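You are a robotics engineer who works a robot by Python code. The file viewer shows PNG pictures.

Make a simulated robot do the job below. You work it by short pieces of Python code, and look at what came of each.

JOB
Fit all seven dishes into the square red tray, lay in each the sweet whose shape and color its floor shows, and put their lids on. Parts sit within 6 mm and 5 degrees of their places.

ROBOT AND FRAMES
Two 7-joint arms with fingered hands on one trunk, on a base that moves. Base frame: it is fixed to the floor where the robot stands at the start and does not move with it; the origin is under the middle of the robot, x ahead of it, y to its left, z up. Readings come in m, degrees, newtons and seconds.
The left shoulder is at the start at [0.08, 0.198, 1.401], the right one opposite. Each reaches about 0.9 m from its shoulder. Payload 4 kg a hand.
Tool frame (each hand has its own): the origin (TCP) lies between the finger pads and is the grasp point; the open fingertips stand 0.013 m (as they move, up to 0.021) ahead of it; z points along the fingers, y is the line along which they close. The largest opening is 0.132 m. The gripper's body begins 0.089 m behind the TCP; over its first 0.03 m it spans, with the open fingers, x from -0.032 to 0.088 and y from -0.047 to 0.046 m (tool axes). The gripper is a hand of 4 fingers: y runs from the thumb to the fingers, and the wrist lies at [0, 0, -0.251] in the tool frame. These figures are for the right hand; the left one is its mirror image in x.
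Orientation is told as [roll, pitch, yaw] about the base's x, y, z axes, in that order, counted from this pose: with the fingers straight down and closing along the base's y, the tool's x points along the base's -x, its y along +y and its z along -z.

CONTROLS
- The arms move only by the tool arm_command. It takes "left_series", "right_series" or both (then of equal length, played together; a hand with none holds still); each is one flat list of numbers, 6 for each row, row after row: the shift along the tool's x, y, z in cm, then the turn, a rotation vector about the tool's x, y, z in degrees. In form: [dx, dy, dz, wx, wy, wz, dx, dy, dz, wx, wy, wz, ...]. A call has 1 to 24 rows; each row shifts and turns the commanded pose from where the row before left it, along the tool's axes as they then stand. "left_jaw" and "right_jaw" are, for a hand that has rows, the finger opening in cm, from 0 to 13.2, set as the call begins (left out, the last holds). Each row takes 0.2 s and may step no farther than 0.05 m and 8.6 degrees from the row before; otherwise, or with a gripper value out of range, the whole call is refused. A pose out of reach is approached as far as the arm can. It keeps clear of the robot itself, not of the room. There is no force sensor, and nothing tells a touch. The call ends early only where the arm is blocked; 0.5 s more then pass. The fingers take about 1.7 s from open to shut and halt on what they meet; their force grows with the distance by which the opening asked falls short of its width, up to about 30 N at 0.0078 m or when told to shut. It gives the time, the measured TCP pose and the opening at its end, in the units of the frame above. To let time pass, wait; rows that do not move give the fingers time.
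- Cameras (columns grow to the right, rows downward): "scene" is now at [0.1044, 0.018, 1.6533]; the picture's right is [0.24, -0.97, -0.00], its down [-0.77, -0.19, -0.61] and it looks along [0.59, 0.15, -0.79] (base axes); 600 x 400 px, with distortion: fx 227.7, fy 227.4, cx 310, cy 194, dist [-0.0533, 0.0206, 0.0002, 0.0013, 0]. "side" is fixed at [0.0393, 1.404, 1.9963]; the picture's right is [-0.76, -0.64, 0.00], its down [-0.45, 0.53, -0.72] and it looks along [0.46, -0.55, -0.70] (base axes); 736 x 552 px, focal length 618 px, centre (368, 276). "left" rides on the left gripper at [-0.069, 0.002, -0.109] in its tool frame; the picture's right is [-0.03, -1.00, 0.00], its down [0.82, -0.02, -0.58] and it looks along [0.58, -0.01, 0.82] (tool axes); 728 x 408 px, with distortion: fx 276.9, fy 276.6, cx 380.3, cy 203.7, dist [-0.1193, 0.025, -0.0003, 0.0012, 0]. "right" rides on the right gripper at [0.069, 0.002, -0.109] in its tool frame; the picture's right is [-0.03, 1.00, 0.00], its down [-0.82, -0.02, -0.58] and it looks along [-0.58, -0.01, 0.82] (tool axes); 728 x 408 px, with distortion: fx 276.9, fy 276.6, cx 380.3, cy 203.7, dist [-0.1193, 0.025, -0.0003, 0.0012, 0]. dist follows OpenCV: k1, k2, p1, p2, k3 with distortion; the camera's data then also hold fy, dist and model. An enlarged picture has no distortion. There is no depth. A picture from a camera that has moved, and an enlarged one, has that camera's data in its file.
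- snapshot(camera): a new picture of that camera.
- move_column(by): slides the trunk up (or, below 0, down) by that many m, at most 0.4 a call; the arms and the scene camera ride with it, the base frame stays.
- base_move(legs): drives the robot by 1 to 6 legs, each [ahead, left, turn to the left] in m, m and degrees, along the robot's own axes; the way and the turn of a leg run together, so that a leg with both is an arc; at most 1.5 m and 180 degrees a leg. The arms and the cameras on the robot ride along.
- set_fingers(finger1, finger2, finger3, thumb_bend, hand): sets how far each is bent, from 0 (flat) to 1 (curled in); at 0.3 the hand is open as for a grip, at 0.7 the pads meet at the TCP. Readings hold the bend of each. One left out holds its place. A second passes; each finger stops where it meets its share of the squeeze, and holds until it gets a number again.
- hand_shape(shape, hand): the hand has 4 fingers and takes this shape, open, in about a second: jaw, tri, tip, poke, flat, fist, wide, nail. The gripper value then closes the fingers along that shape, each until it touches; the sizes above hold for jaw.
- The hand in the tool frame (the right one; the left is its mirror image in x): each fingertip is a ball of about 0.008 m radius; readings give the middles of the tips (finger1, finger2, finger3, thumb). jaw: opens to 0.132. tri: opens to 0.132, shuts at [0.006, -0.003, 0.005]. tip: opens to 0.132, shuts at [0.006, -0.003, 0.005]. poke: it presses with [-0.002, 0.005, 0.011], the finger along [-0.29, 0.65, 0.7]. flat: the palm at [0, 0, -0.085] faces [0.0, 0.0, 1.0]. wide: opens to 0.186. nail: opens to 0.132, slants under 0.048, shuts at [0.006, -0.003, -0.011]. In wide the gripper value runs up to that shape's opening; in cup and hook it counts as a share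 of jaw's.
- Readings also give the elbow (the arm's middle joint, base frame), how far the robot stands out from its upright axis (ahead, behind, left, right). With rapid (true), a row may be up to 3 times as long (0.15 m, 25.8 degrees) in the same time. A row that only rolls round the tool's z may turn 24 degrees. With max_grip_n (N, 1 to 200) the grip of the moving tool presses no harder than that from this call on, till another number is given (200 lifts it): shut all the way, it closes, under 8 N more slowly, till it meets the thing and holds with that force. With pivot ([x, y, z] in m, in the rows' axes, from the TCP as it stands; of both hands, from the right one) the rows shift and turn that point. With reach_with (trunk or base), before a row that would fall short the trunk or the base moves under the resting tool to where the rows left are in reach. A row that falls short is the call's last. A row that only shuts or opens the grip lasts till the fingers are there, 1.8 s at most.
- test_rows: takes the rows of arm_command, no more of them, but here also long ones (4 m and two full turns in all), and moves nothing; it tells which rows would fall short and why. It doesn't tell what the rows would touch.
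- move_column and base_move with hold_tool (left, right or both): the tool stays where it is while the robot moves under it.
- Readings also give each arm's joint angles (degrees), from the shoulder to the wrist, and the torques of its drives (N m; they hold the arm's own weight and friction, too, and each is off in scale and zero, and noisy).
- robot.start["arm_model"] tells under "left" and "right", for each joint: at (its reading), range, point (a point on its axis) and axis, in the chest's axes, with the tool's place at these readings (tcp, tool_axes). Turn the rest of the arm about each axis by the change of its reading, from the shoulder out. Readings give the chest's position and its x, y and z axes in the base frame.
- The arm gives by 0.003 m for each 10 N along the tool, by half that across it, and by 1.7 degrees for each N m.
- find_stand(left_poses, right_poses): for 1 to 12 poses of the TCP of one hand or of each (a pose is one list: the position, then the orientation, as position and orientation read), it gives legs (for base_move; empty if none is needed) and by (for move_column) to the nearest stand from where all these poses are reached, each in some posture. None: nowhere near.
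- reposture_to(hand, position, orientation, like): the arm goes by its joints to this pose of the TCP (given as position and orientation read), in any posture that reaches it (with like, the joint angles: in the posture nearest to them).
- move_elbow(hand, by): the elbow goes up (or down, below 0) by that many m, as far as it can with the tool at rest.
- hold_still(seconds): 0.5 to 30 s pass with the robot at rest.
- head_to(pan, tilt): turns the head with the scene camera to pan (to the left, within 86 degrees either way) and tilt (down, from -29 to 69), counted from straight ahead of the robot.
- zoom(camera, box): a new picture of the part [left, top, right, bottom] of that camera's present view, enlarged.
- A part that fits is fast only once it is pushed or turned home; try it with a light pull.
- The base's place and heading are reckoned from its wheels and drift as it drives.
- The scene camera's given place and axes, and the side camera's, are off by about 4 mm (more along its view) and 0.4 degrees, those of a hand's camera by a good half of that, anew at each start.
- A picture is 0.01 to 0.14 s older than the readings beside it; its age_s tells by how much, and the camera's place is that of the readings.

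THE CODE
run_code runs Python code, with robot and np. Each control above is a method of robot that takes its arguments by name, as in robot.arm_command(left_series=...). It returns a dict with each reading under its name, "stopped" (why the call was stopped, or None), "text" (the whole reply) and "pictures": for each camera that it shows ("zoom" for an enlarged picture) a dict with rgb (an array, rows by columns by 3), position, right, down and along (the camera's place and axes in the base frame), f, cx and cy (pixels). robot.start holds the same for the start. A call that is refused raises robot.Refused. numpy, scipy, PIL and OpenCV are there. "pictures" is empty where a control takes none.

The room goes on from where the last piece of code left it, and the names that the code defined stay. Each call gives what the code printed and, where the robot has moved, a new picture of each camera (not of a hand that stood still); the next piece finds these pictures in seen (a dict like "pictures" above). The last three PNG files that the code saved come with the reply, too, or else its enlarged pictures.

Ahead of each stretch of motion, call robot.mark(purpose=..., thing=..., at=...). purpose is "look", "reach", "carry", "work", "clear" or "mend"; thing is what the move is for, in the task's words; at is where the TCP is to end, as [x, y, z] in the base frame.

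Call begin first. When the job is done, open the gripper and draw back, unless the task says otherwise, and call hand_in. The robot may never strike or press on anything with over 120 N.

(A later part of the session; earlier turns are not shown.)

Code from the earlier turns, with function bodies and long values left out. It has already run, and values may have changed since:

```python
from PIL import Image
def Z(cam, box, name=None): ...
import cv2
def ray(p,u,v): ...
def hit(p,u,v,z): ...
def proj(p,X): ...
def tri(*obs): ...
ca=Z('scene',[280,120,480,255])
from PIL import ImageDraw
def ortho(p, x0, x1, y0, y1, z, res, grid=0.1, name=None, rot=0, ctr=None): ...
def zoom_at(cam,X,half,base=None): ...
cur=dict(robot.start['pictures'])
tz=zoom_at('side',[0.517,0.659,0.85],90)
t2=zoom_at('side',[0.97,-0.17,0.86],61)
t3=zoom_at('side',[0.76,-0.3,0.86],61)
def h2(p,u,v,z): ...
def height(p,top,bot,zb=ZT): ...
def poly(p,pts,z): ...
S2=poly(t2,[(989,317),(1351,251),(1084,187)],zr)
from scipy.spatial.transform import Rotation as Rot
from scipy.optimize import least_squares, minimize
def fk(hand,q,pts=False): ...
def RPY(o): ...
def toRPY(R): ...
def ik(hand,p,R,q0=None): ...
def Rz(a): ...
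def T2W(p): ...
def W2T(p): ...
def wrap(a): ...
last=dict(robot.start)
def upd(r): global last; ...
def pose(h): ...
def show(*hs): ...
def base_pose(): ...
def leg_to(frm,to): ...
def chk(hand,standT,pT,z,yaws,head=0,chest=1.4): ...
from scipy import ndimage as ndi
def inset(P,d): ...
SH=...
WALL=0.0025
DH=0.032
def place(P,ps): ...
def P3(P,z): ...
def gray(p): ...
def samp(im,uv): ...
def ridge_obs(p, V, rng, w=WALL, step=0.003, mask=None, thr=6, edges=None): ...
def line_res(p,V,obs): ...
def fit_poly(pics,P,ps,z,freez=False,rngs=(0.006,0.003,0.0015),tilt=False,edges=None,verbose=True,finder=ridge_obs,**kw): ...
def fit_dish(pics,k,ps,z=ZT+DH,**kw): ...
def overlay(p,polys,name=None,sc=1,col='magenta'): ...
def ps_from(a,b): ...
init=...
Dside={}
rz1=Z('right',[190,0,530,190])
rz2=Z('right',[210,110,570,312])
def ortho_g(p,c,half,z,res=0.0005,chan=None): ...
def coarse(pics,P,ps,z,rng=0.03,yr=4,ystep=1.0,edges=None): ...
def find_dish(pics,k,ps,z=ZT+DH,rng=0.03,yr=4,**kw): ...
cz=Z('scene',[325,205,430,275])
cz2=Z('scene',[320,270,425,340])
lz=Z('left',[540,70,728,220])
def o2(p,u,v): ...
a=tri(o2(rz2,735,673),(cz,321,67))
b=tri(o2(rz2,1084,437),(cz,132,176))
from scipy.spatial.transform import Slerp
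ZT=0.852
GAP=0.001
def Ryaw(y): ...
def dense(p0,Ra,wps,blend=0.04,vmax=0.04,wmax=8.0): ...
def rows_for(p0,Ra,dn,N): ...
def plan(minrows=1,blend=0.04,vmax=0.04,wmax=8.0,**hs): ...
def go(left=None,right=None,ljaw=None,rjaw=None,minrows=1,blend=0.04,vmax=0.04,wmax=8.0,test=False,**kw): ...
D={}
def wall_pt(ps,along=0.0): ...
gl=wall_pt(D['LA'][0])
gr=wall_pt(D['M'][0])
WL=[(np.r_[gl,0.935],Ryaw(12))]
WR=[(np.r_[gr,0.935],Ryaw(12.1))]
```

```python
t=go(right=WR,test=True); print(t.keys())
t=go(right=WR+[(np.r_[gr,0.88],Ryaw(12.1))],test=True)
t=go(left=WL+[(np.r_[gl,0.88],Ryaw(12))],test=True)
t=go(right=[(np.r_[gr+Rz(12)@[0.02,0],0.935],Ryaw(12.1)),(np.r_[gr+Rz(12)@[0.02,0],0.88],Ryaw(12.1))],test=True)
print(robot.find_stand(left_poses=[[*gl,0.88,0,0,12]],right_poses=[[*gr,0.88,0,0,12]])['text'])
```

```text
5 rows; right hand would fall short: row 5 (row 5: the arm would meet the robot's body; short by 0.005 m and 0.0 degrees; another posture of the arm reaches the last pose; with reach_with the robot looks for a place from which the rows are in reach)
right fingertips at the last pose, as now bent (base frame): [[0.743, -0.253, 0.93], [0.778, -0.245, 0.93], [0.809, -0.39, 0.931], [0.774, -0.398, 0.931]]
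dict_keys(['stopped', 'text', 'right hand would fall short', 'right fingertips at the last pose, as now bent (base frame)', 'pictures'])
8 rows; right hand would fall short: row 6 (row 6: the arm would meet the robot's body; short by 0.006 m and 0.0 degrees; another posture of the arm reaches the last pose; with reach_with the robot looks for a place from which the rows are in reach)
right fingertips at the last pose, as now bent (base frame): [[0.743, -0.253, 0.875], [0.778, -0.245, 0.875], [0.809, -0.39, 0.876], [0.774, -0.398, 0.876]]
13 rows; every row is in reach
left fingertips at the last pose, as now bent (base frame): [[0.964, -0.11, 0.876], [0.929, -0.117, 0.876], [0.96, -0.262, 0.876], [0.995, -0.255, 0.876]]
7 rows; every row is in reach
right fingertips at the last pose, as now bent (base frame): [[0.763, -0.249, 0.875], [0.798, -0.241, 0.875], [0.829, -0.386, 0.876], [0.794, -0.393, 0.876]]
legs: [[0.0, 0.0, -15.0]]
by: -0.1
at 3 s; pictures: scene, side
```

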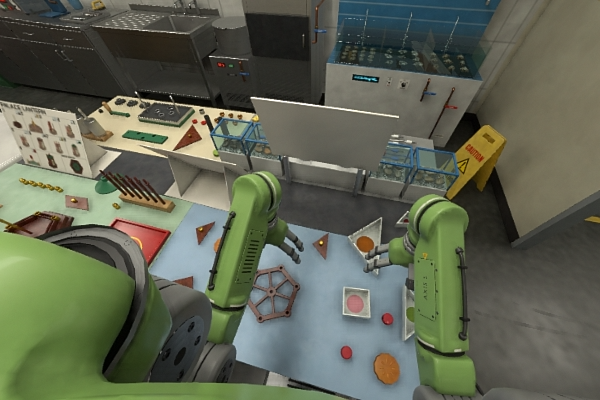

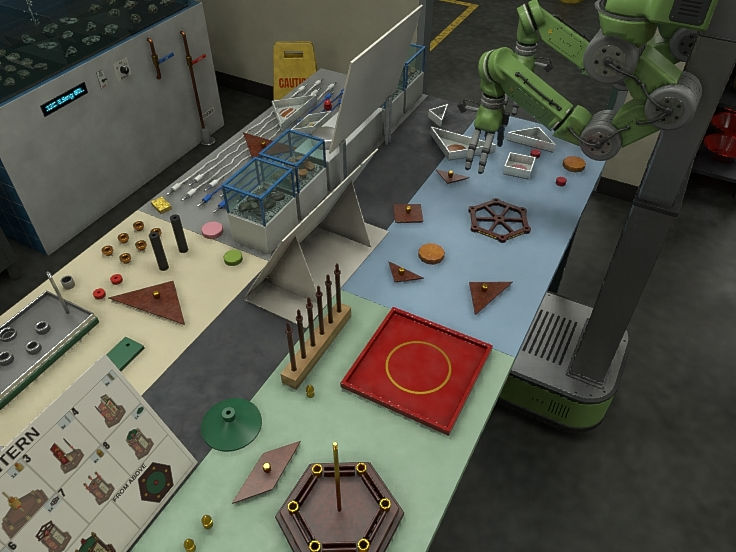

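```python
gr=wall_pt(D['M'][0],-0.012); WR=[(np.r_[gr,0.935],Ryaw(12.1))]
t=go(right=WR+[(np.r_[gr,0.88],Ryaw(12.1))],test=True)
if 'every row' in t['text']:
    robot.mark(purpose='reach',thing='large and medium triangle dishes',at=[*gl,0.88])
    r=go(left=WL,right=WR,ljaw=2.2,rjaw=2.2); print(r['text'])
```

```text
7 rows; every row is in reach
right fingertips at the last pose, as now bent (base frame): [[0.755, -0.251, 0.875], [0.79, -0.243, 0.875], [0.821, -0.388, 0.876], [0.786, -0.395, 0.876]]
left 12 rows; at [ 0.9617 -0.1859  0.9348] [0.0, 0.2, 12.0] err mm [-0.4 -0.  -0.2] deg [-0.04  0.2  -0.  ] gap 0.0223 q [-37, 26, 33, 37, 140, 118, -93]
right 12 rows; at [ 0.7886 -0.3179  0.9365] [0.1, 0.1, 12.0] err mm [-0.2  0.6  1.5] deg [ 0.08  0.12 -0.1 ] gap 0.0226 q [7, -52, 64, 95, 129, 135, 33]
time_s: 7.0
left_position: [0.9617, -0.1859, 0.9348]
left_orientation: [0.0, 0.2, 12.0]
left_finger_gap: 0.0223
left_shape: jaw
left_bend: [0.63, 0.63, 0.63, 0.63]
left_fingertips: [[-0.0184, 0.0187, 0.0047], [0.018, 0.0189, 0.0045], [0.0179, -0.019, 0.0055], [-0.0176, -0.0189, 0.005]]
left_joint angles: [-37.2, 26.4, 32.9, 36.8, 140.0, 118.4, -92.7]
left_joint torques: [0.16, 16.78, 13.14, 5.65, 0.09, -0.26, 0.21]
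left_elbow: [0.6825, -0.0552, 1.1903]
right_position: [0.7886, -0.3179, 0.9365]
right_orientation: [0.1, 0.1, 12.0]
right_finger_gap: 0.0226
right_shape: jaw
right_bend: [0.64, 0.64, 0.64, 0.63]
right_fingertips: [[0.0181, 0.0174, 0.0049], [-0.0173, 0.0185, 0.0056], [-0.019, -0.018, 0.0048], [0.0181, -0.0194, 0.0048]]
right_joint angles: [6.6, -52.4, 63.5, 95.3, 129.3, 135.4, 32.8]
right_joint torques: [-0.61, 1.11, 9.18, 5.13, -0.02, -0.1, -0.03]
right_elbow: [0.4855, -0.344, 1.1354]
left joints allow a turn about the tool's z of: [80.0, -270.0]
right joints allow a turn about the tool's z of: [160.0, -10.0]
trunk travel left (down, up): [-0.81, 0.03]
robot x, y, heading: [0.431, -0.1649, 11.9]
stands out: [0.61, 0.275, 0.291, 0.286]
chest position: [0.4324, -0.1651, 1.3963]
chest axes: [[0.9781, 0.2079, -0.0015], [-0.2079, 0.9781, 0.001], [0.0017, -0.0007, 1.0]]
head pan, tilt: [13.8, 52.4]
at 7 s; pictures: scene, right, left, side
```

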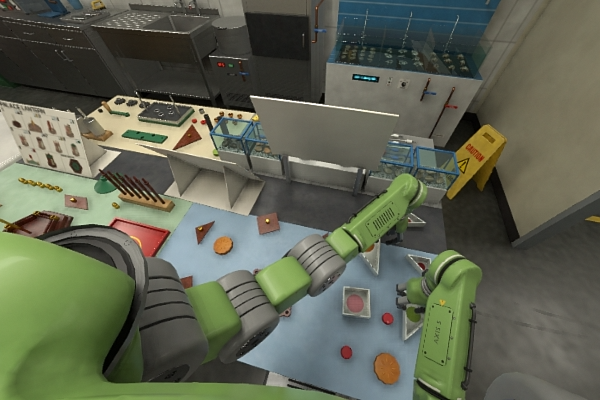

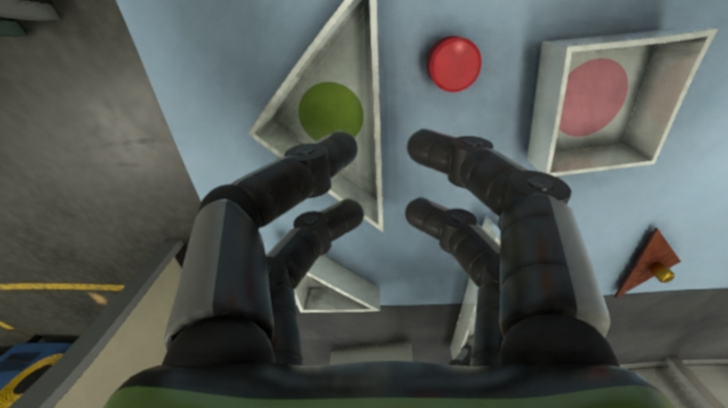

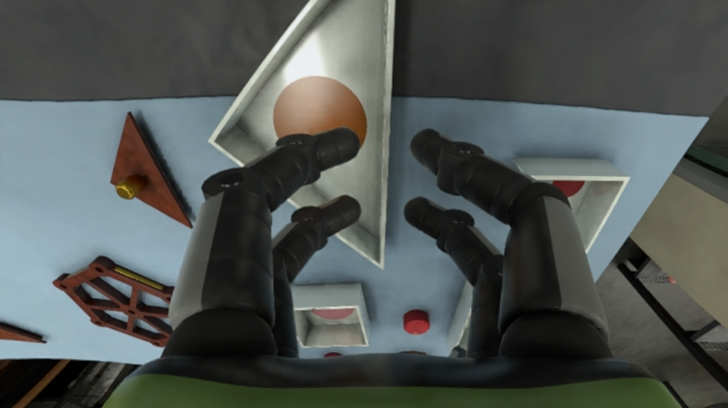

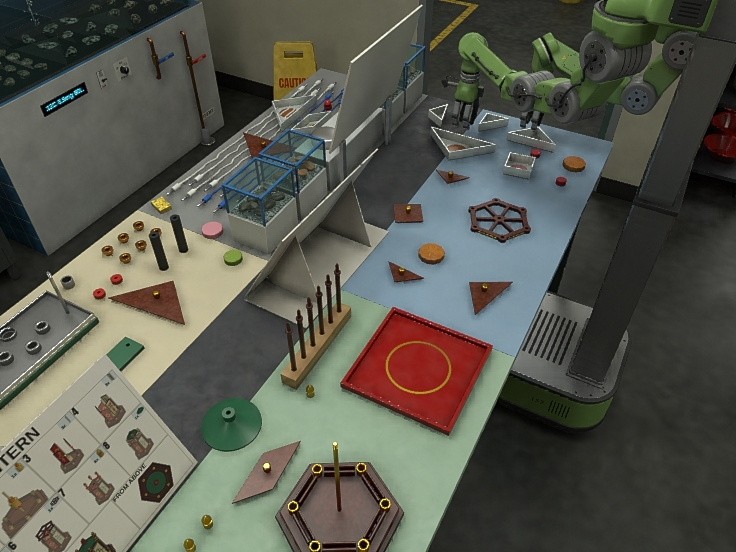

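```python
def snap(cam):
    p=robot.snapshot(camera=cam)['pictures'][cam]; cur[cam]=p; return p
def finger_profile(h,p,name,xp=0.018,half=0.08):
    P0,R=pose(h); sg=1 if h=='right' else -1; res=0.0002
    ys=np.arange(-half,half,res); zs=np.arange(-0.08,0.03,res); Y,Zz=np.meshgrid(ys,zs)
    X=np.stack([np.full(Y.size,sg*xp),Y.ravel(),Zz.ravel()],1)@R.T+P0
    uv=proj(p,X).astype(np.float32); im=cv2.remap(p['rgb'],uv[:,0].reshape(Y.shape),uv[:,1].reshape(Y.shape),cv2.INTER_CUBIC)
    im=(255*(im/255.)**0.6).astype(np.uint8); I=Image.fromarray(im);d=ImageDraw.Draw(I)
    for y in np.arange(-half,half,0.01):
        for z in np.arange(-0.08,0.03,0.01):
            u,v=(y+half)/res,(z+0.08)/res; d.line([(u-2,v),(u+2,v)],fill='yellow');d.line([(u,v-2),(u,v+2)],fill='yellow')
        d.text(((y+half)/res,0),'%d'%round(y*1000),fill='yellow')
    for z in np.arange(-0.08,0.03,0.01): d.text((0,(z+0.08)/res),'%d'%round(z*1000),fill='yellow')
    for t in last[h+'_fingertips']:
        if t[0]*sg>0:
            u,v=(t[1]+half)/res,(t[2]+0.08)/res; d.ellipse([u-40,v-40,u+40,v+40],outline='red')
    I.save(name)
pr=snap('right'); pl=snap('left')
finger_profile('right',pr,'a.png'); finger_profile('left',pl,'b.png')
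rz3=Z('right',[170,0,590,235]); rz4=Z('right',[420,0,728,180]); lz3=Z('left',[150,0,640,275]); lz4=Z('left',[230,230,470,364])
for nm,pp,n in (('r',[rz3],'M'),('r',[rz4],'Q'),('l',[lz3],'LA'),('l',[lz4],'Q')):
    print(nm,n,end=' '); x,V=find_dish(pp,init[n][0],D[n][0][:3],z=0.884,rng=0.01,yr=2); fit_dish(pp,init[n][0],x[:3],0.884,freez=True,rngs=(0.002,0.0012))
a=zoom_at('side',[0.87,-0.26,0.93],61); Image.fromarray(a['rgb']).save('c.png')
```

```text
r M fit [   0.776    -0.3198 -167.8651    0.884     0.        0.    ] n [49, 23, 1] med [-0.03, -0.05, -0.82] w 0.0033
fit [   0.7759   -0.3198 -167.8618    0.8825    0.        0.    ] n [49, 19, 15] med [-0.0, -0.01, -0.01] w 0.0034
r Q fit [ 0.7487 -0.2169 19.3351  0.884   0.      0.    ] n [23, 23, 23, 23] med [-0.13, -0.31, -0.28, -0.18] w 0.0030
fit [ 0.7487 -0.216  19.2056  0.8829  0.      0.    ] n [23, 23, 23, 23] med [0.0, -0.01, -0.0, -0.01] w 0.0030
l LA fit [ 0.9646 -0.1917 12.2194  0.884   0.      0.    ] n [64, 35, 0] med [-0.0, 0.03, 0.01] w 0.0033
fit [ 0.9653 -0.1916 12.2208  0.8815  0.      0.    ] n [64, 35, 3] med [-0.02, 0.03, 0.02] w 0.0033
l Q fit [ 0.7562 -0.2187 19.2085  0.884   0.      0.    ] n [23, 20, 0, 19] med [-0.02, -0.11, -1.17, -0.31] w 0.0035
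fit [ 0.7528 -0.2192 19.206   0.8819  0.      0.    ] n [23, 20, 5, 23] med [-0.02, 0.04, -0.26, 0.06] w 0.0036
at 7 s; pictures: a.png, b.png, c.png
```

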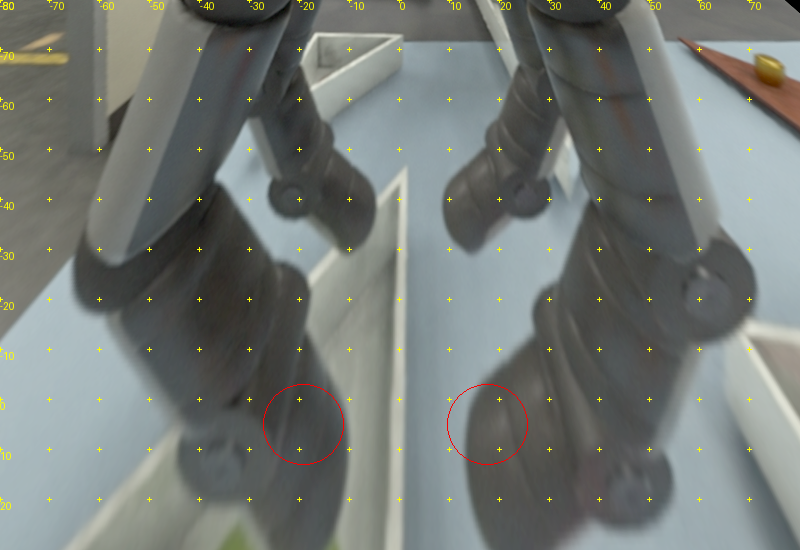

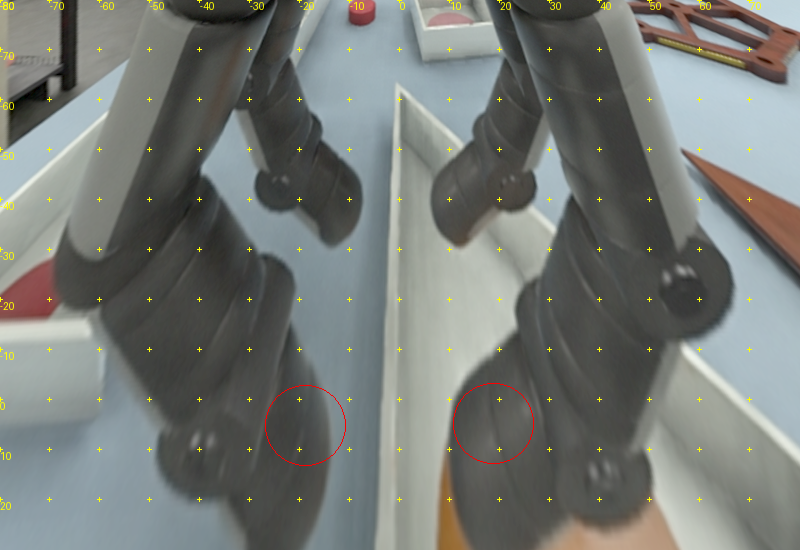

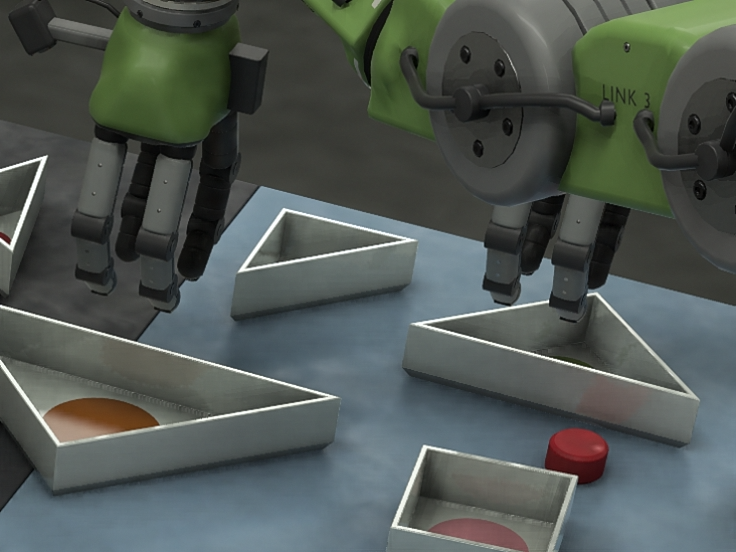

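```python
ZT=0.8505; ZR=ZT+DH
gl=wall_pt([0.964,-0.190,12.15]); gr=wall_pt([0.7765,-0.3218,-167.87],-0.012)
robot.mark(purpose='reach',thing='large and medium triangle dishes',at=[*gl,0.8795])
r=go(left=[(np.r_[gl,0.8795],Ryaw(12.15))],right=[(np.r_[gr,0.880],Ryaw(12.13))],vmax=0.02)
pre_l=snap('left');pre_r=snap('right')
fit_dish([pre_l],'L',[0.965,-0.1916,12.2],ZR,rngs=(0.003,0.0015)); fit_dish([pre_r],'M',[0.776,-0.3198,-167.87],ZR,rngs=(0.003,0.0015))
def jaw(left=None,right=None,n=1,**kw):
    a={}
    if left is not None: a['left_series']=[0.]*6*n;a['left_jaw']=left
    if right is not None: a['right_series']=[0.]*6*n;a['right_jaw']=right
    r=upd(robot.arm_command(**a,**kw))
    for h,v in (('left',left),('right',right)):
        if v is not None: print(h,'gap',last[h+'_finger_gap'],'bend',last[h+'_bend'],'tips',(np.array(last[h+'_fingertips'])*1000).round(1).tolist(),last[h+'_position'],last[h+'_orientation'])
    return r
if not r.get('stopped'): jaw(0,0)
```

```text
left 5 rows; at [ 0.9647 -0.1884  0.88  ] [0.1, -0.3, 12.0] err mm [ 1.2 -0.6  0.5] deg [ 0.16 -0.27 -0.15] gap 0.0224 q [-37, 30, 25, 32, 146, 106, -86]
right 5 rows; at [ 0.7886 -0.321   0.8795] [-0.2, -0.2, 11.9] err mm [-0.1  0.5 -0.5] deg [-0.15 -0.24 -0.23] gap 0.0226 q [7, -46, 51, 96, 136, 125, 39]
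fit [ 0.9642 -0.1905 12.1242  0.8825  0.      0.    ] n [42, 32, 30] med [-0.07, -0.04, -0.11] w 0.0032
fit [   0.7771   -0.3199 -167.9793    0.8825    0.        0.    ] n [46, 20, 13] med [0.04, 0.08, 0.14] w 0.0033
left gap 0.0006 bend [0.71, 0.71, 0.71, 0.71] tips [[-18.0, 7.1, 3.7], [17.9, 6.6, 3.7], [18.3, -6.1, 4.8], [-17.5, -5.8, 4.3]] [0.9648, -0.1883, 0.8802] [0.1, -0.3, 12.0]
right gap 0.0003 bend [0.71, 0.71, 0.71, 0.72] tips [[17.8, 6.9, 3.3], [-18.5, 6.2, 4.1], [-18.5, -5.0, 3.9], [17.4, -4.7, 4.3]] [0.7889, -0.3214, 0.8795] [-0.2, -0.3, 11.9]
at 11 s; pictures: scene, right, left, side
```

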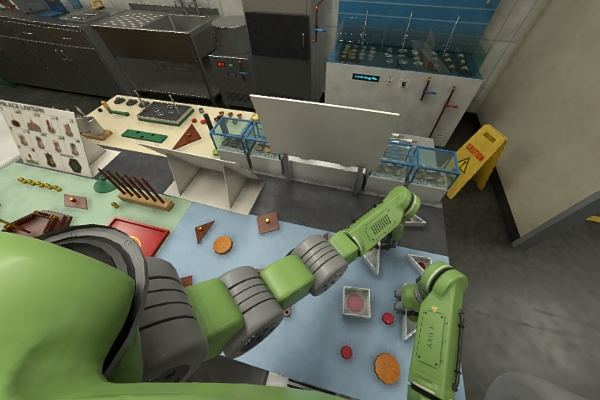

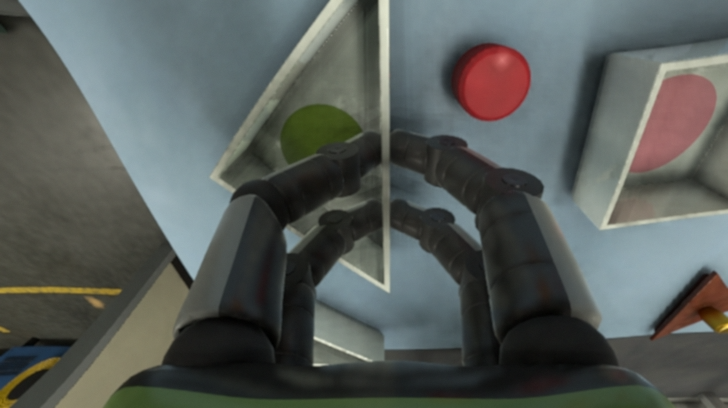

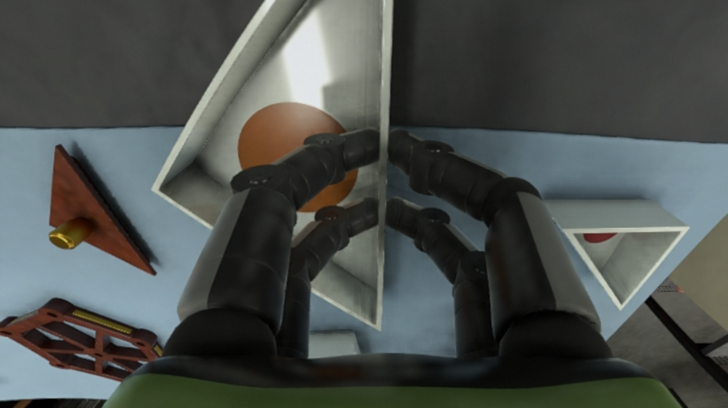

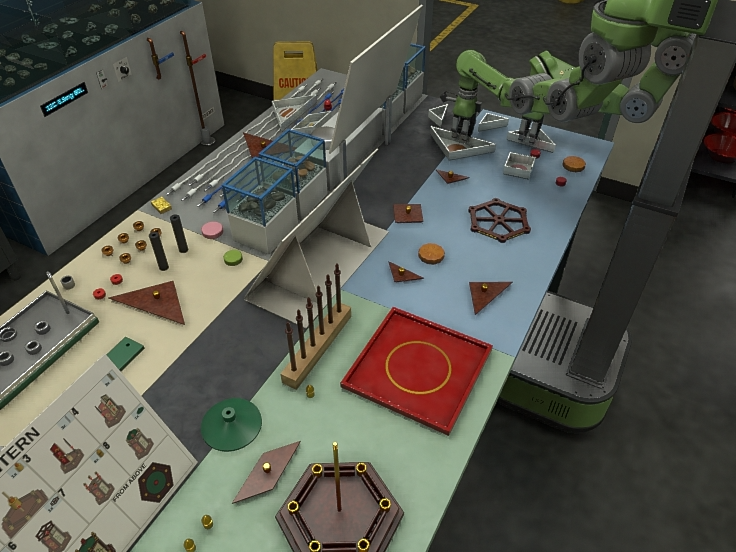

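```python
g_l=snap('left');g_r=snap('right')
xl0,_=fit_dish([g_l],'L',[0.9642,-0.1905,12.12],ZR,rngs=(0.003,0.0015)); xr0,_=fit_dish([g_r],'M',[0.7771,-0.3199,-168],ZR,rngs=(0.003,0.0015))
def in_tool(h,x):
    p,R=pose(h); Ro=Rot.from_euler('xyz',[x[4],x[5],x[2]],degrees=True).as_matrix()
    return R.T@(x[[0,1,3]]-p),R.T@Ro
def from_tool(h,rel):
    p,R=pose(h); q=p+R@rel[0]; e=Rot.from_matrix(R@rel[1]).as_euler('xyz',degrees=True)
    return np.array([q[0],q[1],e[2],q[2],e[0],e[1]])
rel={'left':in_tool('left',xl0),'right':in_tool('right',xr0)}; print(rel['left'][0],rel['right'][0])
robot.mark(purpose='carry',thing='large and medium triangle dishes',at=[*T2W((0.12,0)),0.885])
pl_,Rl=pose('left');pr_,Rr=pose('right')
r=go(left=[(pl_+[0,0,0.055],Ryaw(12))],right=[(pr_+[0.004,0.004,0.055],Ryaw(12))],vmax=0.02)
for h,k in (('left','L'),('right','M')):
    p=snap(h); x=from_tool(h,rel[h]); print('expected',x.round(4)); fit_dish([p],k,x[:3],x[3],tilt=True,freez=False,rngs=(0.006,0.003,0.0015))
a=zoom_at('side',[0.87,-0.26,0.93],61); Image.fromarray(a['rgb']).save('c.png')
```

```text
fit [ 0.964  -0.1904 12.2536  0.8825  0.      0.    ] n [51, 32, 26] med [0.04, 0.09, 0.32] w 0.0033
fit [   0.7767   -0.3194 -168.3377    0.8825    0.        0.    ] n [46, 20, 3] med [0.04, 0.07, 0.72] w 0.0033
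[ 0.0012 -0.0018 -0.0023] [ 0.0115  0.0045 -0.0031]
left 4 rows; at [ 0.9648 -0.1889  0.936 ] [-0.2, 0.2, 12.1] err mm [ 0.  -0.6  0.8] deg [-0.24  0.15  0.1 ] gap 0.0009 q [-37, 27, 35, 33, 142, 116, -91]
right 4 rows; at [ 0.7936 -0.318   0.9349] [0.2, 0.2, 12.5] err mm [ 0.7 -0.6  0.4] deg [0.15 0.24 0.5 ] gap 0.0003 q [7, -49, 60, 96, 129, 137, 31]
expected [ 0.964  -0.1909 12.352   0.9383 -0.2978  0.5013]
fit [ 0.9649 -0.1911 12.694   0.9383 -5.7631  1.2056] n [33, 32, 27] med [0.06, 0.03, -0.01] w 0.0031
expected [   0.7814   -0.3161 -167.7356    0.938    -0.3979   -0.5016]
fit [   0.7811   -0.3152 -167.8297    0.938    -1.0206    1.1117] n [39, 15, 11] med [0.02, 0.0, 0.01] w 0.0033
at 12 s; pictures: scene, right, left, side, c.png
```

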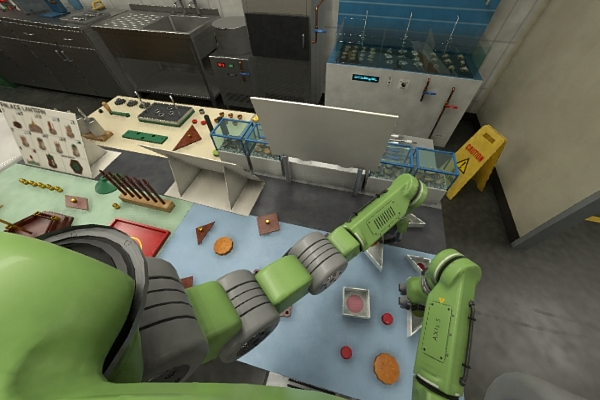

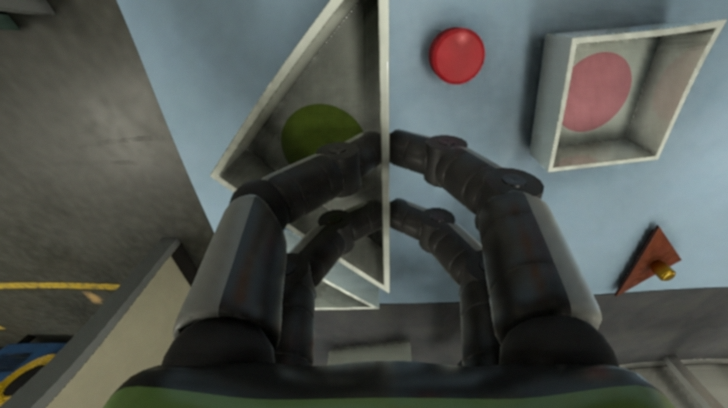

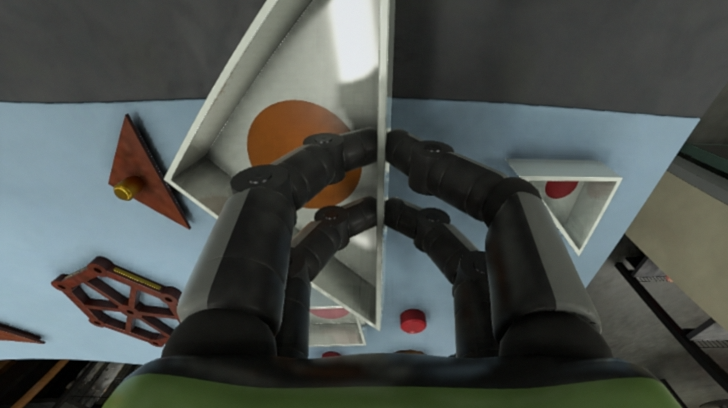

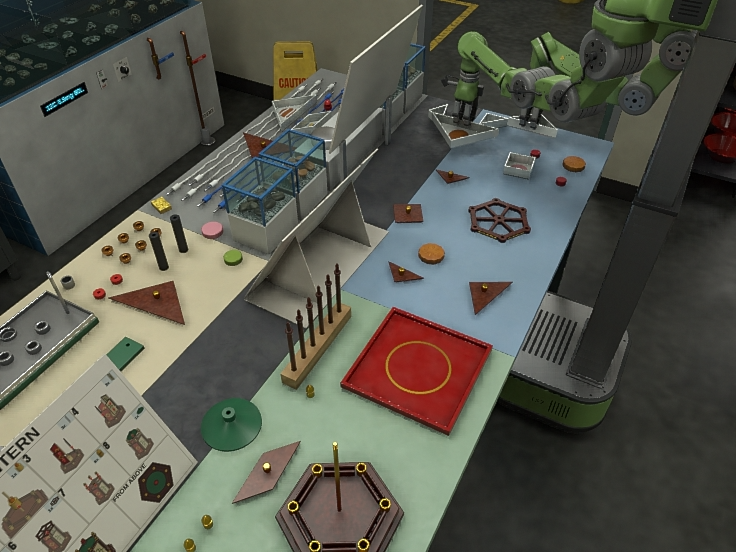

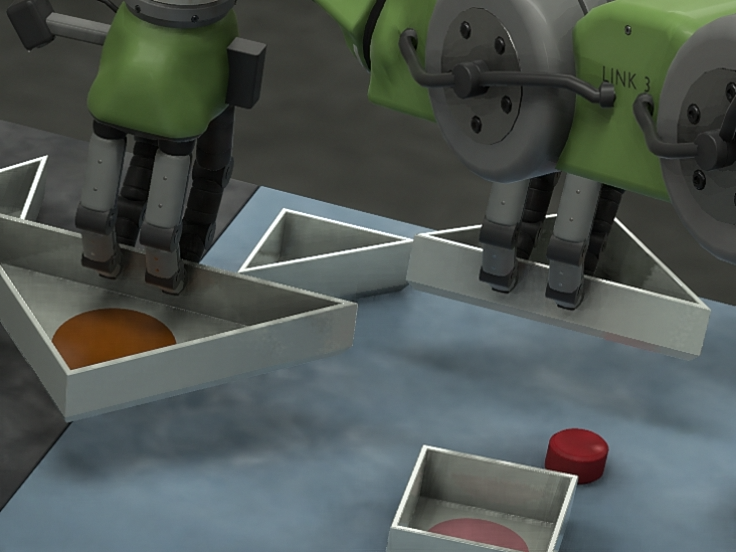

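```python
def B2W(x,y,z):
    b=base_pose(); return np.r_[b[:2]+Rz(b[2])@[x,y],z]
def hd(): return base_pose()[2]
WL=[(B2W(0.46,0.04,0.975),Ryaw(hd()+90))]; WR=[(B2W(0.38,-0.22,0.975),Ryaw(hd()-45))]
t=go(left=WL,right=WR,test=True,wmax=7)
if 'every row' in t['text']:
    r=go(left=WL,right=WR,wmax=7)
    tgt=np.r_[T2W((-0.40,0.01)),12.0]; leg=leg_to(base_pose(),tgt); print(leg)
    r=upd(robot.base_move(legs=[leg])); show()
    for h,k in (('left','L'),('right','M')):
        p=snap(h); x=from_tool(h,rel[h]); print('expected',x.round(4)); fit_dish([p],k,x[:3],x[3],tilt=True,freez=False,rngs=(0.008,0.004,0.002,0.0015))
```

```text
15 rows; every row is in reach
left fingertips at the last pose, as now bent (base frame): [[0.864, -0.013, 0.971], [0.872, -0.048, 0.971], [0.885, -0.046, 0.971], [0.877, -0.01, 0.971]]
right fingertips at the last pose, as now bent (base frame): [[0.839, -0.285, 0.972], [0.869, -0.304, 0.972], [0.862, -0.314, 0.972], [0.832, -0.295, 0.972]]
left 15 rows; at [ 0.8761 -0.0302  0.9759] [-0.2, -0.2, 102.1] err mm [ 0.1 -0.3  0.9] deg [ 0.24 -0.15  0.09] gap 0.0008 q [-23, -10, 56, 66, 122, 146, -36]
right 15 rows; at [ 0.8502 -0.3001  0.9757] [-0.2, -0.3, -33.1] err mm [-1.6  0.7  0.7] deg [-0.33 -0.14 -0.11] gap 0.0003 q [4, -36, 63, 88, 116, 152, 67]
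[-0.1491591728276611, 0.7958499477708108, -0.0055163733972278806]
left [0.5602, 0.7146, 0.9752] [-0.1, 0.1, 102.7] gap 0.0009 q [-22.6, -10.4, 56.2, 65.9, 121.8, 145.4, -35.4]
right [0.5389, 0.4434, 0.9766] [-0.2, -0.2, -32.7] gap 0.0003 q [4.2, -36.4, 63.2, 87.5, 116.3, 151.9, 67.4]
t 21.2 base [0.1171, 0.5748, 12.5] chest [0.1179, 0.5777, 1.4033]
expected [  0.5622   0.7139 102.9526   0.9775  -0.1982   0.4009]
fit [  0.5641   0.7148 102.8384   0.9775  -7.6152  -0.6835] n [60, 32, 29] med [-0.04, 0.04, 0.01] w 0.0032
expected [  0.5316   0.4534 147.0623   0.9796   0.0004  -0.1   ]
fit [  0.5317   0.453  146.7782   0.9796  -0.8788   0.6366] n [27, 6, 16] med [0.0, -0.01, 0.0] w 0.0033
at 21 s; pictures: scene, right, left, side
```

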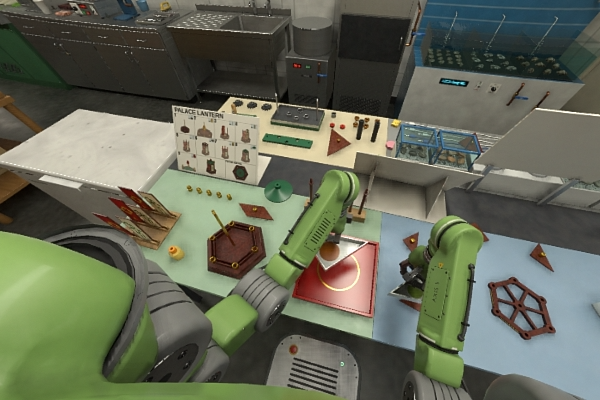

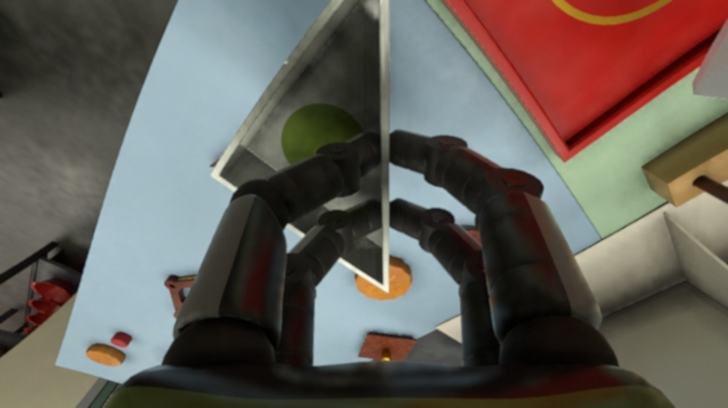

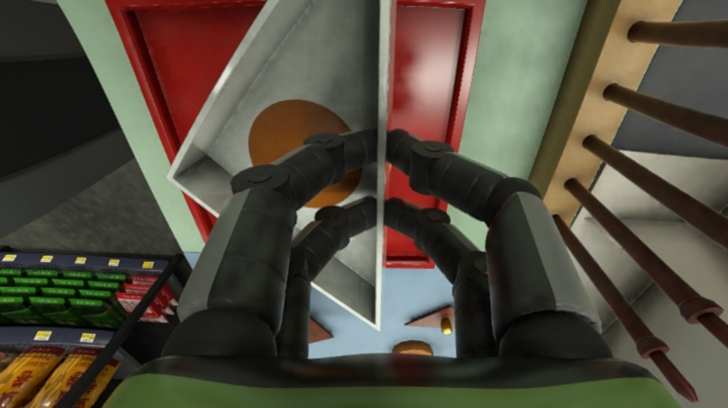

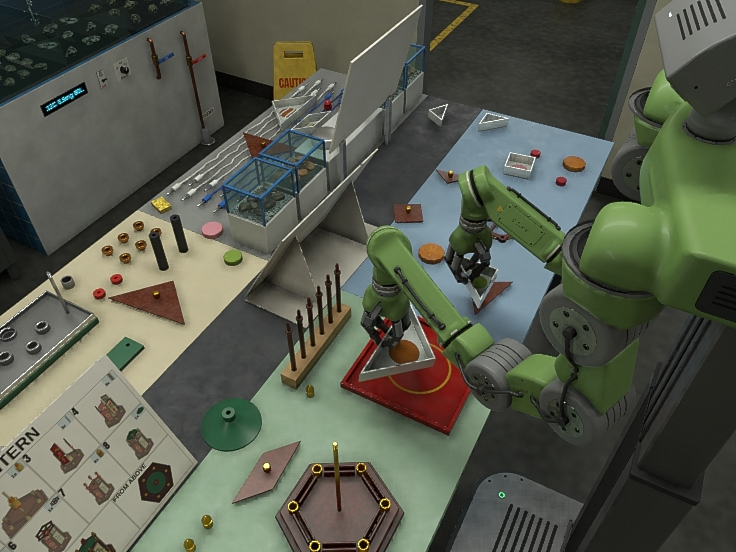

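```python
def redch(p):
    if '_r' not in p:
        a=p['rgb'].astype(float); p['_r']=ndi.gaussian_filter((a[...,0]-a[...,1])/(a[...,0]+a[...,1]+20)*100,0.7); p['_G']=ndi.gaussian_filter(a[...,1],0.7)
    return p['_r']
TRH=0.017
def tray_edges(p,x,a):
    # silhouette edges of the tray as seen from this camera
    V=place(np.array([[-a,-a],[a,-a],[a,a],[-a,a]]),x[:3]); E=[]
    for i in range(4):
        A,B=V[i],V[(i+1)%4]; e=(B-A)/np.linalg.norm(B-A); n=np.array([-e[1],e[0]])
        z=x[3]+TRH if (p['position'][:2]-A)@n>0 else x[3]
        E.append((np.r_[A,z],np.r_[B,z],np.r_[n,0]))
    return E
def tray_obs(p,x,a,rng,tops=True):
    rc=redch(p);G=p['_G'];H,W=rc.shape;out=[]
    for i,(A,B,n) in enumerate(tray_edges(p,x,a)):
        if tops and A[2]<x[3]+0.005: continue
        for s in np.linspace(0.04,0.96,60):
            c=A+(B-A)*s;o=np.arange(-rng-0.003,rng+0.003,0.0001); X=c+o[:,None]*n; Dv=c-p['position']
            if Dv@p['along']/np.linalg.norm(Dv)<0.5: continue
            uv=proj(p,X)
            if uv[:,0].min()<1 or uv[:,0].max()>W-2 or uv[:,1].min()<1 or uv[:,1].max()>H-2: continue
            I=samp(rc,uv);g=samp(G,uv);d=-ndi.gaussian_filter1d(g,3,order=1)
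            ok=(I[60:]>25)&(I[:-60]<0)&(g[:-60]>70); dd=np.where(ok,d[30:-30],0); j=int(np.argmax(dd))
            if dd[j]>0.8: out.append((i,)+ray(p,*uv[j+30]))
    return out
TA=0.131
def fit_tray(pics,x0,a=None,free=(0,1,2),rngs=(0.012,0.004,0.002),tops=True):
    x=np.r_[x0[:4],TA if a is None else a].astype(float);idx=list(free)
    for rg in rngs:
        O=[tray_obs(p,x,x[4],rg,tops) for p in pics]
        def f(y):
            xx=x.copy();xx[idx]=y;r=[]
            for p,ob in zip(pics,O):
                E=tray_edges(p,xx,xx[4])
                for i,o,d in ob:
                    A,B,_=E[i];m=np.cross(B-A,d);r.append((A-o)@m/np.linalg.norm(m)*1000)
            return np.r_[r,(y-x[idx])*np.array([1,1,.002,1,1])[idx]*5]
        s=least_squares(f,x[idx],loss='cauchy',f_scale=rg*200,x_scale=np.array([.001,.001,.5,.001,.001])[idx]);x[idx]=s.x
    E=np.array([o[0] for ob in O for o in ob]);r=f(x[idx])[:len(E)]
    print('tray',x.round(4),'n',[int(((E==i)&(abs(r)<.6)).sum()) for i in range(4)],'med',[round(float(np.median(r[E==i])),2) if (E==i).any() else None for i in range(4)])
    return x
x0=np.array([0.510,0.665,12,ZT])
print('side',end=' '); xs_=fit_tray([tz],x0,free=(0,1,2,4),tops=False)
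tl=snap('left');tr_=snap('right');ts=snap('scene')
tlz=[Z('left',[90,0,500,230]),Z('left',[330,160,530,272])]
trz=Z('right',[410,0,728,178]); tsz=Z('scene',[275,225,415,325])
print('left',end=' ');xl=fit_tray([tl],x0,free=(0,1,2,3))
print('left',end=' ');xl=fit_tray(tlz,xl,free=(0,1,2,3))
print('left',end=' ');xl=fit_tray(tlz,np.r_[xl[:3],ZT],free=(0,1,2,4))
print('right',end=' ');xr=fit_tray([trz],xl,tops=False)
print('scene',end=' ');xc=fit_tray([tsz],xl,tops=False,free=(0,1,2,4))
overlay(tlz[0],[[e[0] for e in tray_edges(tlz[0],xl,xl[4])]],'a.png',2); overlay(trz,[],'b.png',2); overlay(tsz,[],'c.png',2);
```

```text
side tray [ 0.5134  0.664  11.952   0.8505  0.13  ] n [60, 60, 0, 51] med [-0.0, 0.0, None, -0.0]
left tray [ 0.5089  0.6599 12.2676  0.8489  0.131 ] n [12, 14, 0, 46] med [-0.06, 0.02, None, -0.01]
left tray [ 0.5093  0.6591 12.2857  0.8492  0.131 ] n [12, 15, 0, 42] med [-0.0, -0.01, None, 0.01]
left tray [ 0.5095  0.6599 12.2817  0.8505  0.1302] n [12, 15, 0, 42] med [-0.01, -0.01, None, 0.01]
right tray [ 0.5074  0.661  13.4175  0.8505  0.131 ] n [24, 22, 0, 0] med [0.05, 0.01, None, None]
scene tray [ 0.5111  0.6504 12.1527  0.8505  0.1316] n [32, 4, 9, 38] med [-0.02, 0.05, -0.03, -0.01]
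at 21 s; pictures: a.png, b.png, c.png
```

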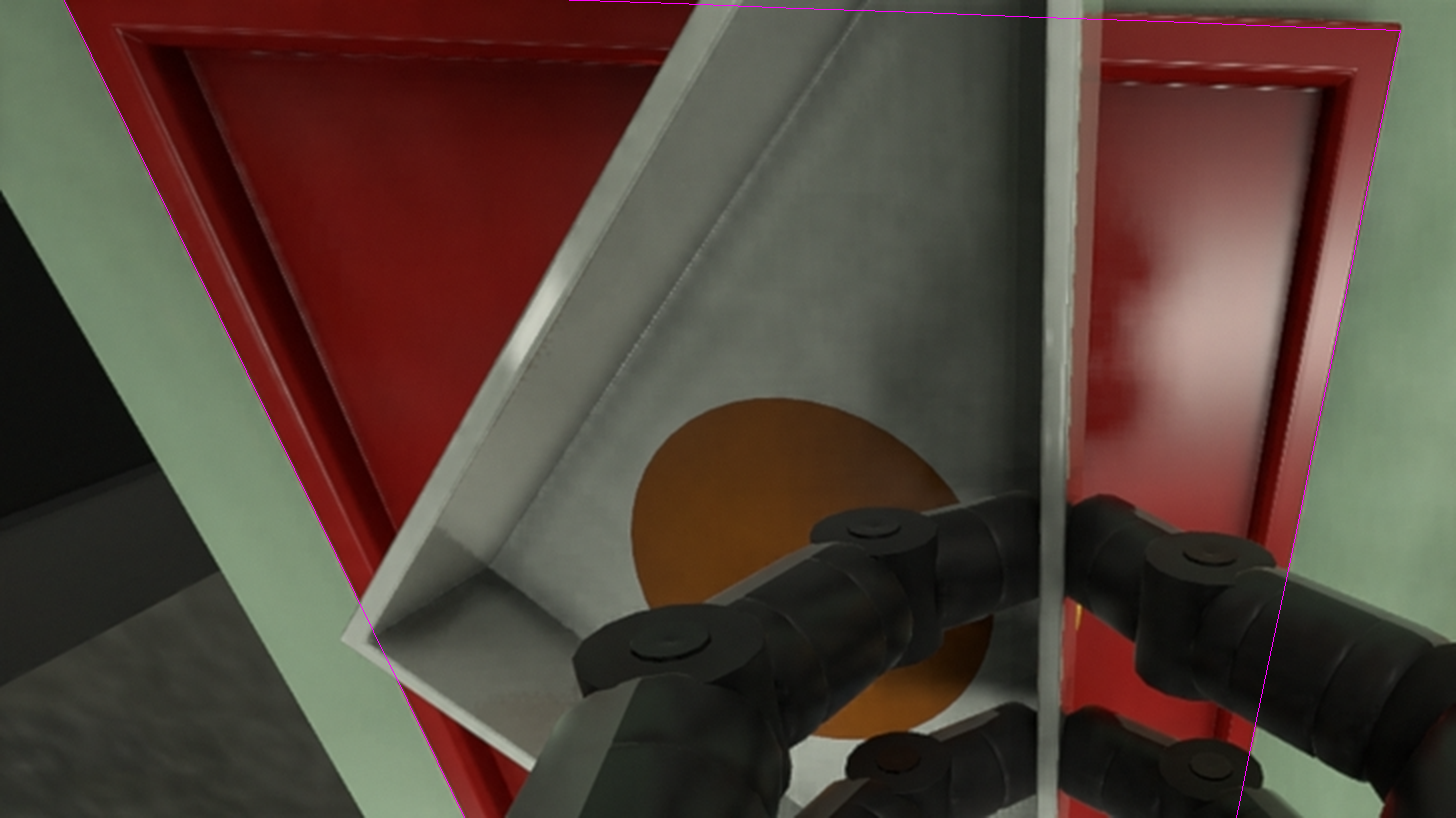

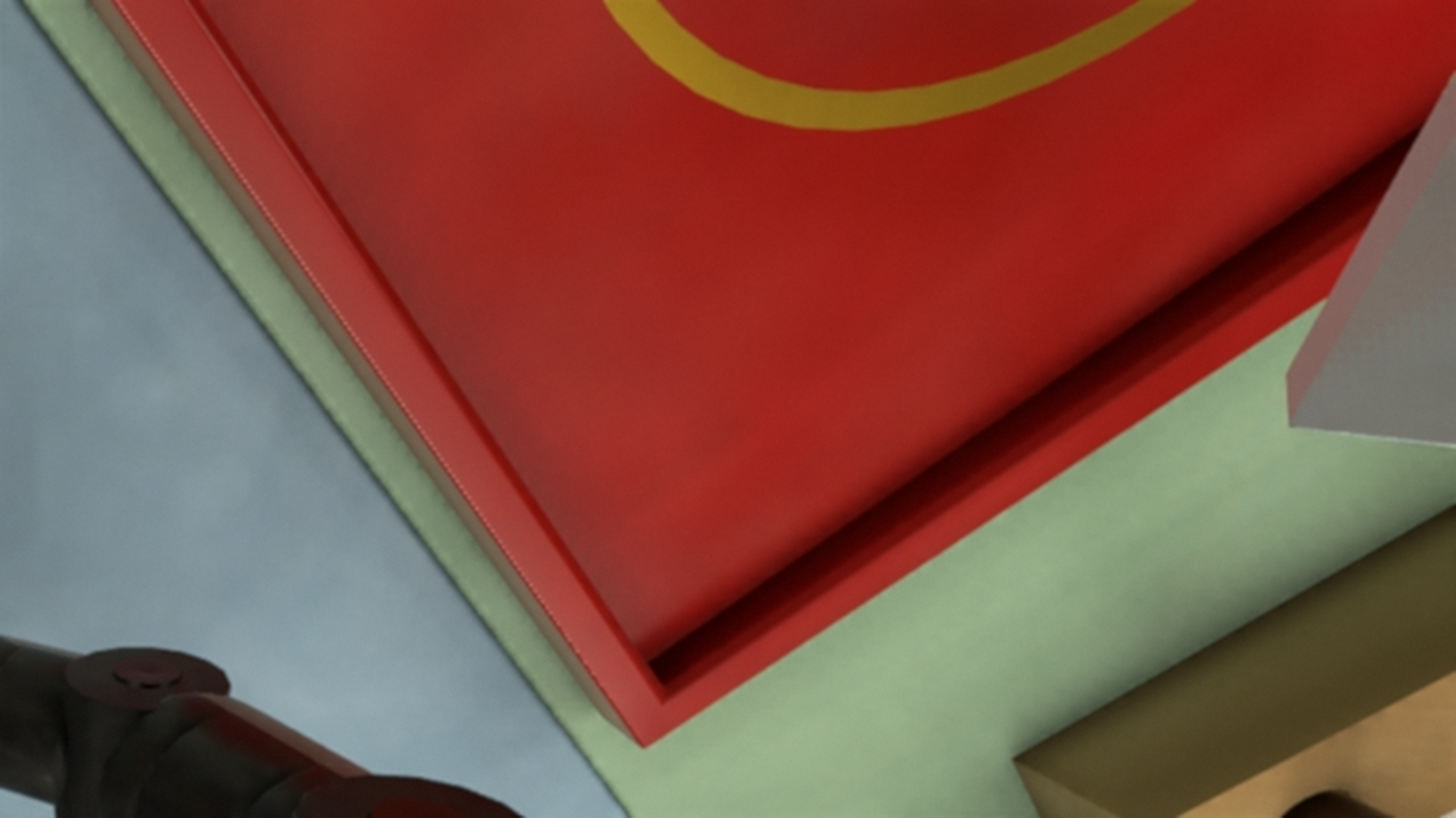

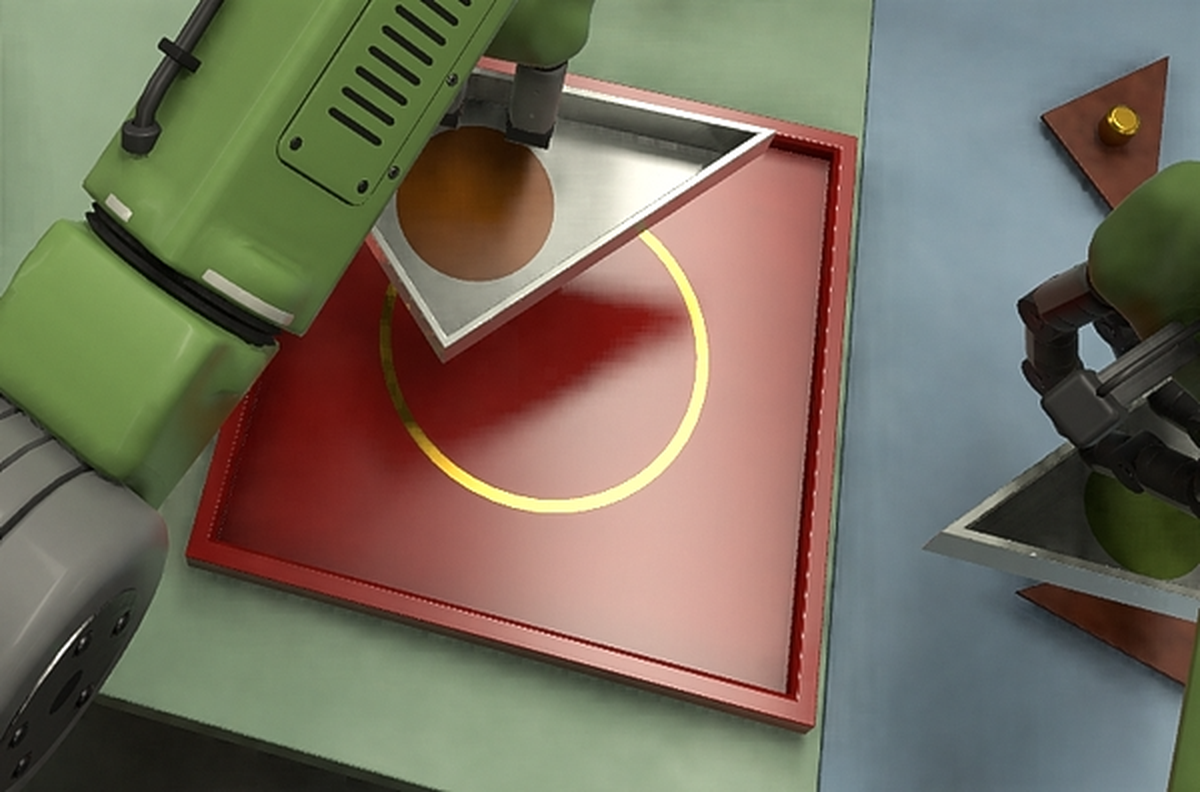

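```python
TA=0.1301
def toT(x,P): return Rz(-x[2])@(np.array(P[:2])-x[:2])
p=tlz[0]; print('cam',toT(xl,p['position']),p['position'][2])
for nm,uv,zs in (('outer',(1400,24),[TRH]),('cham top',(1356,69),[TRH]),('cham bot',(1342,86),[0.014,0.012]),('floor',(1323,90),[0.003,0.005,0.007]),('L cham top',(117,29),[TRH]),('L cham bot',(148,45),[0.014,0.012]),('L floor',(186,50),[0.003,0.005,0.007])):
    print(nm,[toT(xl,h2(p,*uv,ZT+z)) for z in zs])
x=from_tool('left',rel['left'])
xh,V=fit_dish(tlz+[tl],'L',x[:3],x[3],tilt=True,freez=False,rngs=(0.008,0.004,0.002,0.0015))
def refit(pics,k,x,freez=True,rngs=(0.003,0.0015,0.0012),**kw):
    P=inset(SH[k],GAP+WALL/2); x=np.array(x,float); idx=[0,1,2]+([3] if freez else [])+[4,5]; x0=x.copy()
    def mk(x): return P3(P,0)@Rot.from_euler('xyz',[x[4],x[5],x[2]],degrees=True).as_matrix().T+x[[0,1,3]]
    for rg in rngs:
        O=[[(i,)+ray(p,*uv) for i,uv,_ in ridge_obs(p,mk(x),rg,**kw)] for p in pics]
        def f(y):
            xx=x.copy();xx[idx]=y;V=mk(xx)
            return np.r_[np.concatenate([line_res(p,V,o) for p,o in zip(pics,O)])*1000,(y-x0[idx])*np.array([20,20,.02,100,.02,.1])[idx]]
        s=least_squares(f,x[idx],loss='cauchy',f_scale=rg*200,x_scale=np.array([.001,.001,.5,.001,.5,.5])[idx]); x[idx]=s.x
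    E=np.array([o[0] for ob in O for o in ob]); r=f(x[idx])[:len(E)]
    print('refit',x.round(4),'n',[int(((E==i)&(abs(r)<0.6)).sum()) for i in range(len(P))],'rms %.2f'%np.sqrt(np.mean(np.clip(r,-.6,.6)**2)))
    return x,mk(x)
xh2,V2=refit(tlz+[tl],'L',xh); print(in_tool('left',xh2)[0])
sz=zoom_at('side',[0.53,0.70,0.97],75)
xs2,Vs=refit([sz],'L',xh2+[0.004,0.004,0,0,0,0],rngs=(0.006,0.003,0.0015))
overlay(sz,[Vs],'a.png',2);
```

```text
cam [0.0606 0.1122] 1.0827
outer [array([0.1298, 0.1312])]
cham top [array([0.1228, 0.124 ])]
cham bot [array([0.1214, 0.1214]), array([0.122 , 0.1214])]
floor [array([0.1205, 0.121 ]), array([0.12  , 0.1209]), array([0.1195, 0.1209])]
L cham top [array([-0.1226,  0.1231])]
L cham bot [array([-0.1204,  0.1209]), array([-0.1221,  0.121 ])]
L floor [array([-0.122 ,  0.1208]), array([-0.1204,  0.1207]), array([-0.1188,  0.1206])]
fit [  0.5642   0.7148 102.8354   0.9775  -7.5838  -0.6722] n [117, 66, 38] med [-0.03, 0.01, -0.01] w 0.0032
refit [  0.5641   0.7149 102.8433   0.9769  -7.2972  -0.3286] n [119, 66, 37] rms 0.13
[ 0.0005 -0.0039 -0.0017]
refit [  0.5671   0.7209 102.6153   0.9794  -6.864    0.0191] n [45, 50, 48] rms 0.11
at 21 s; pictures: a.png
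```

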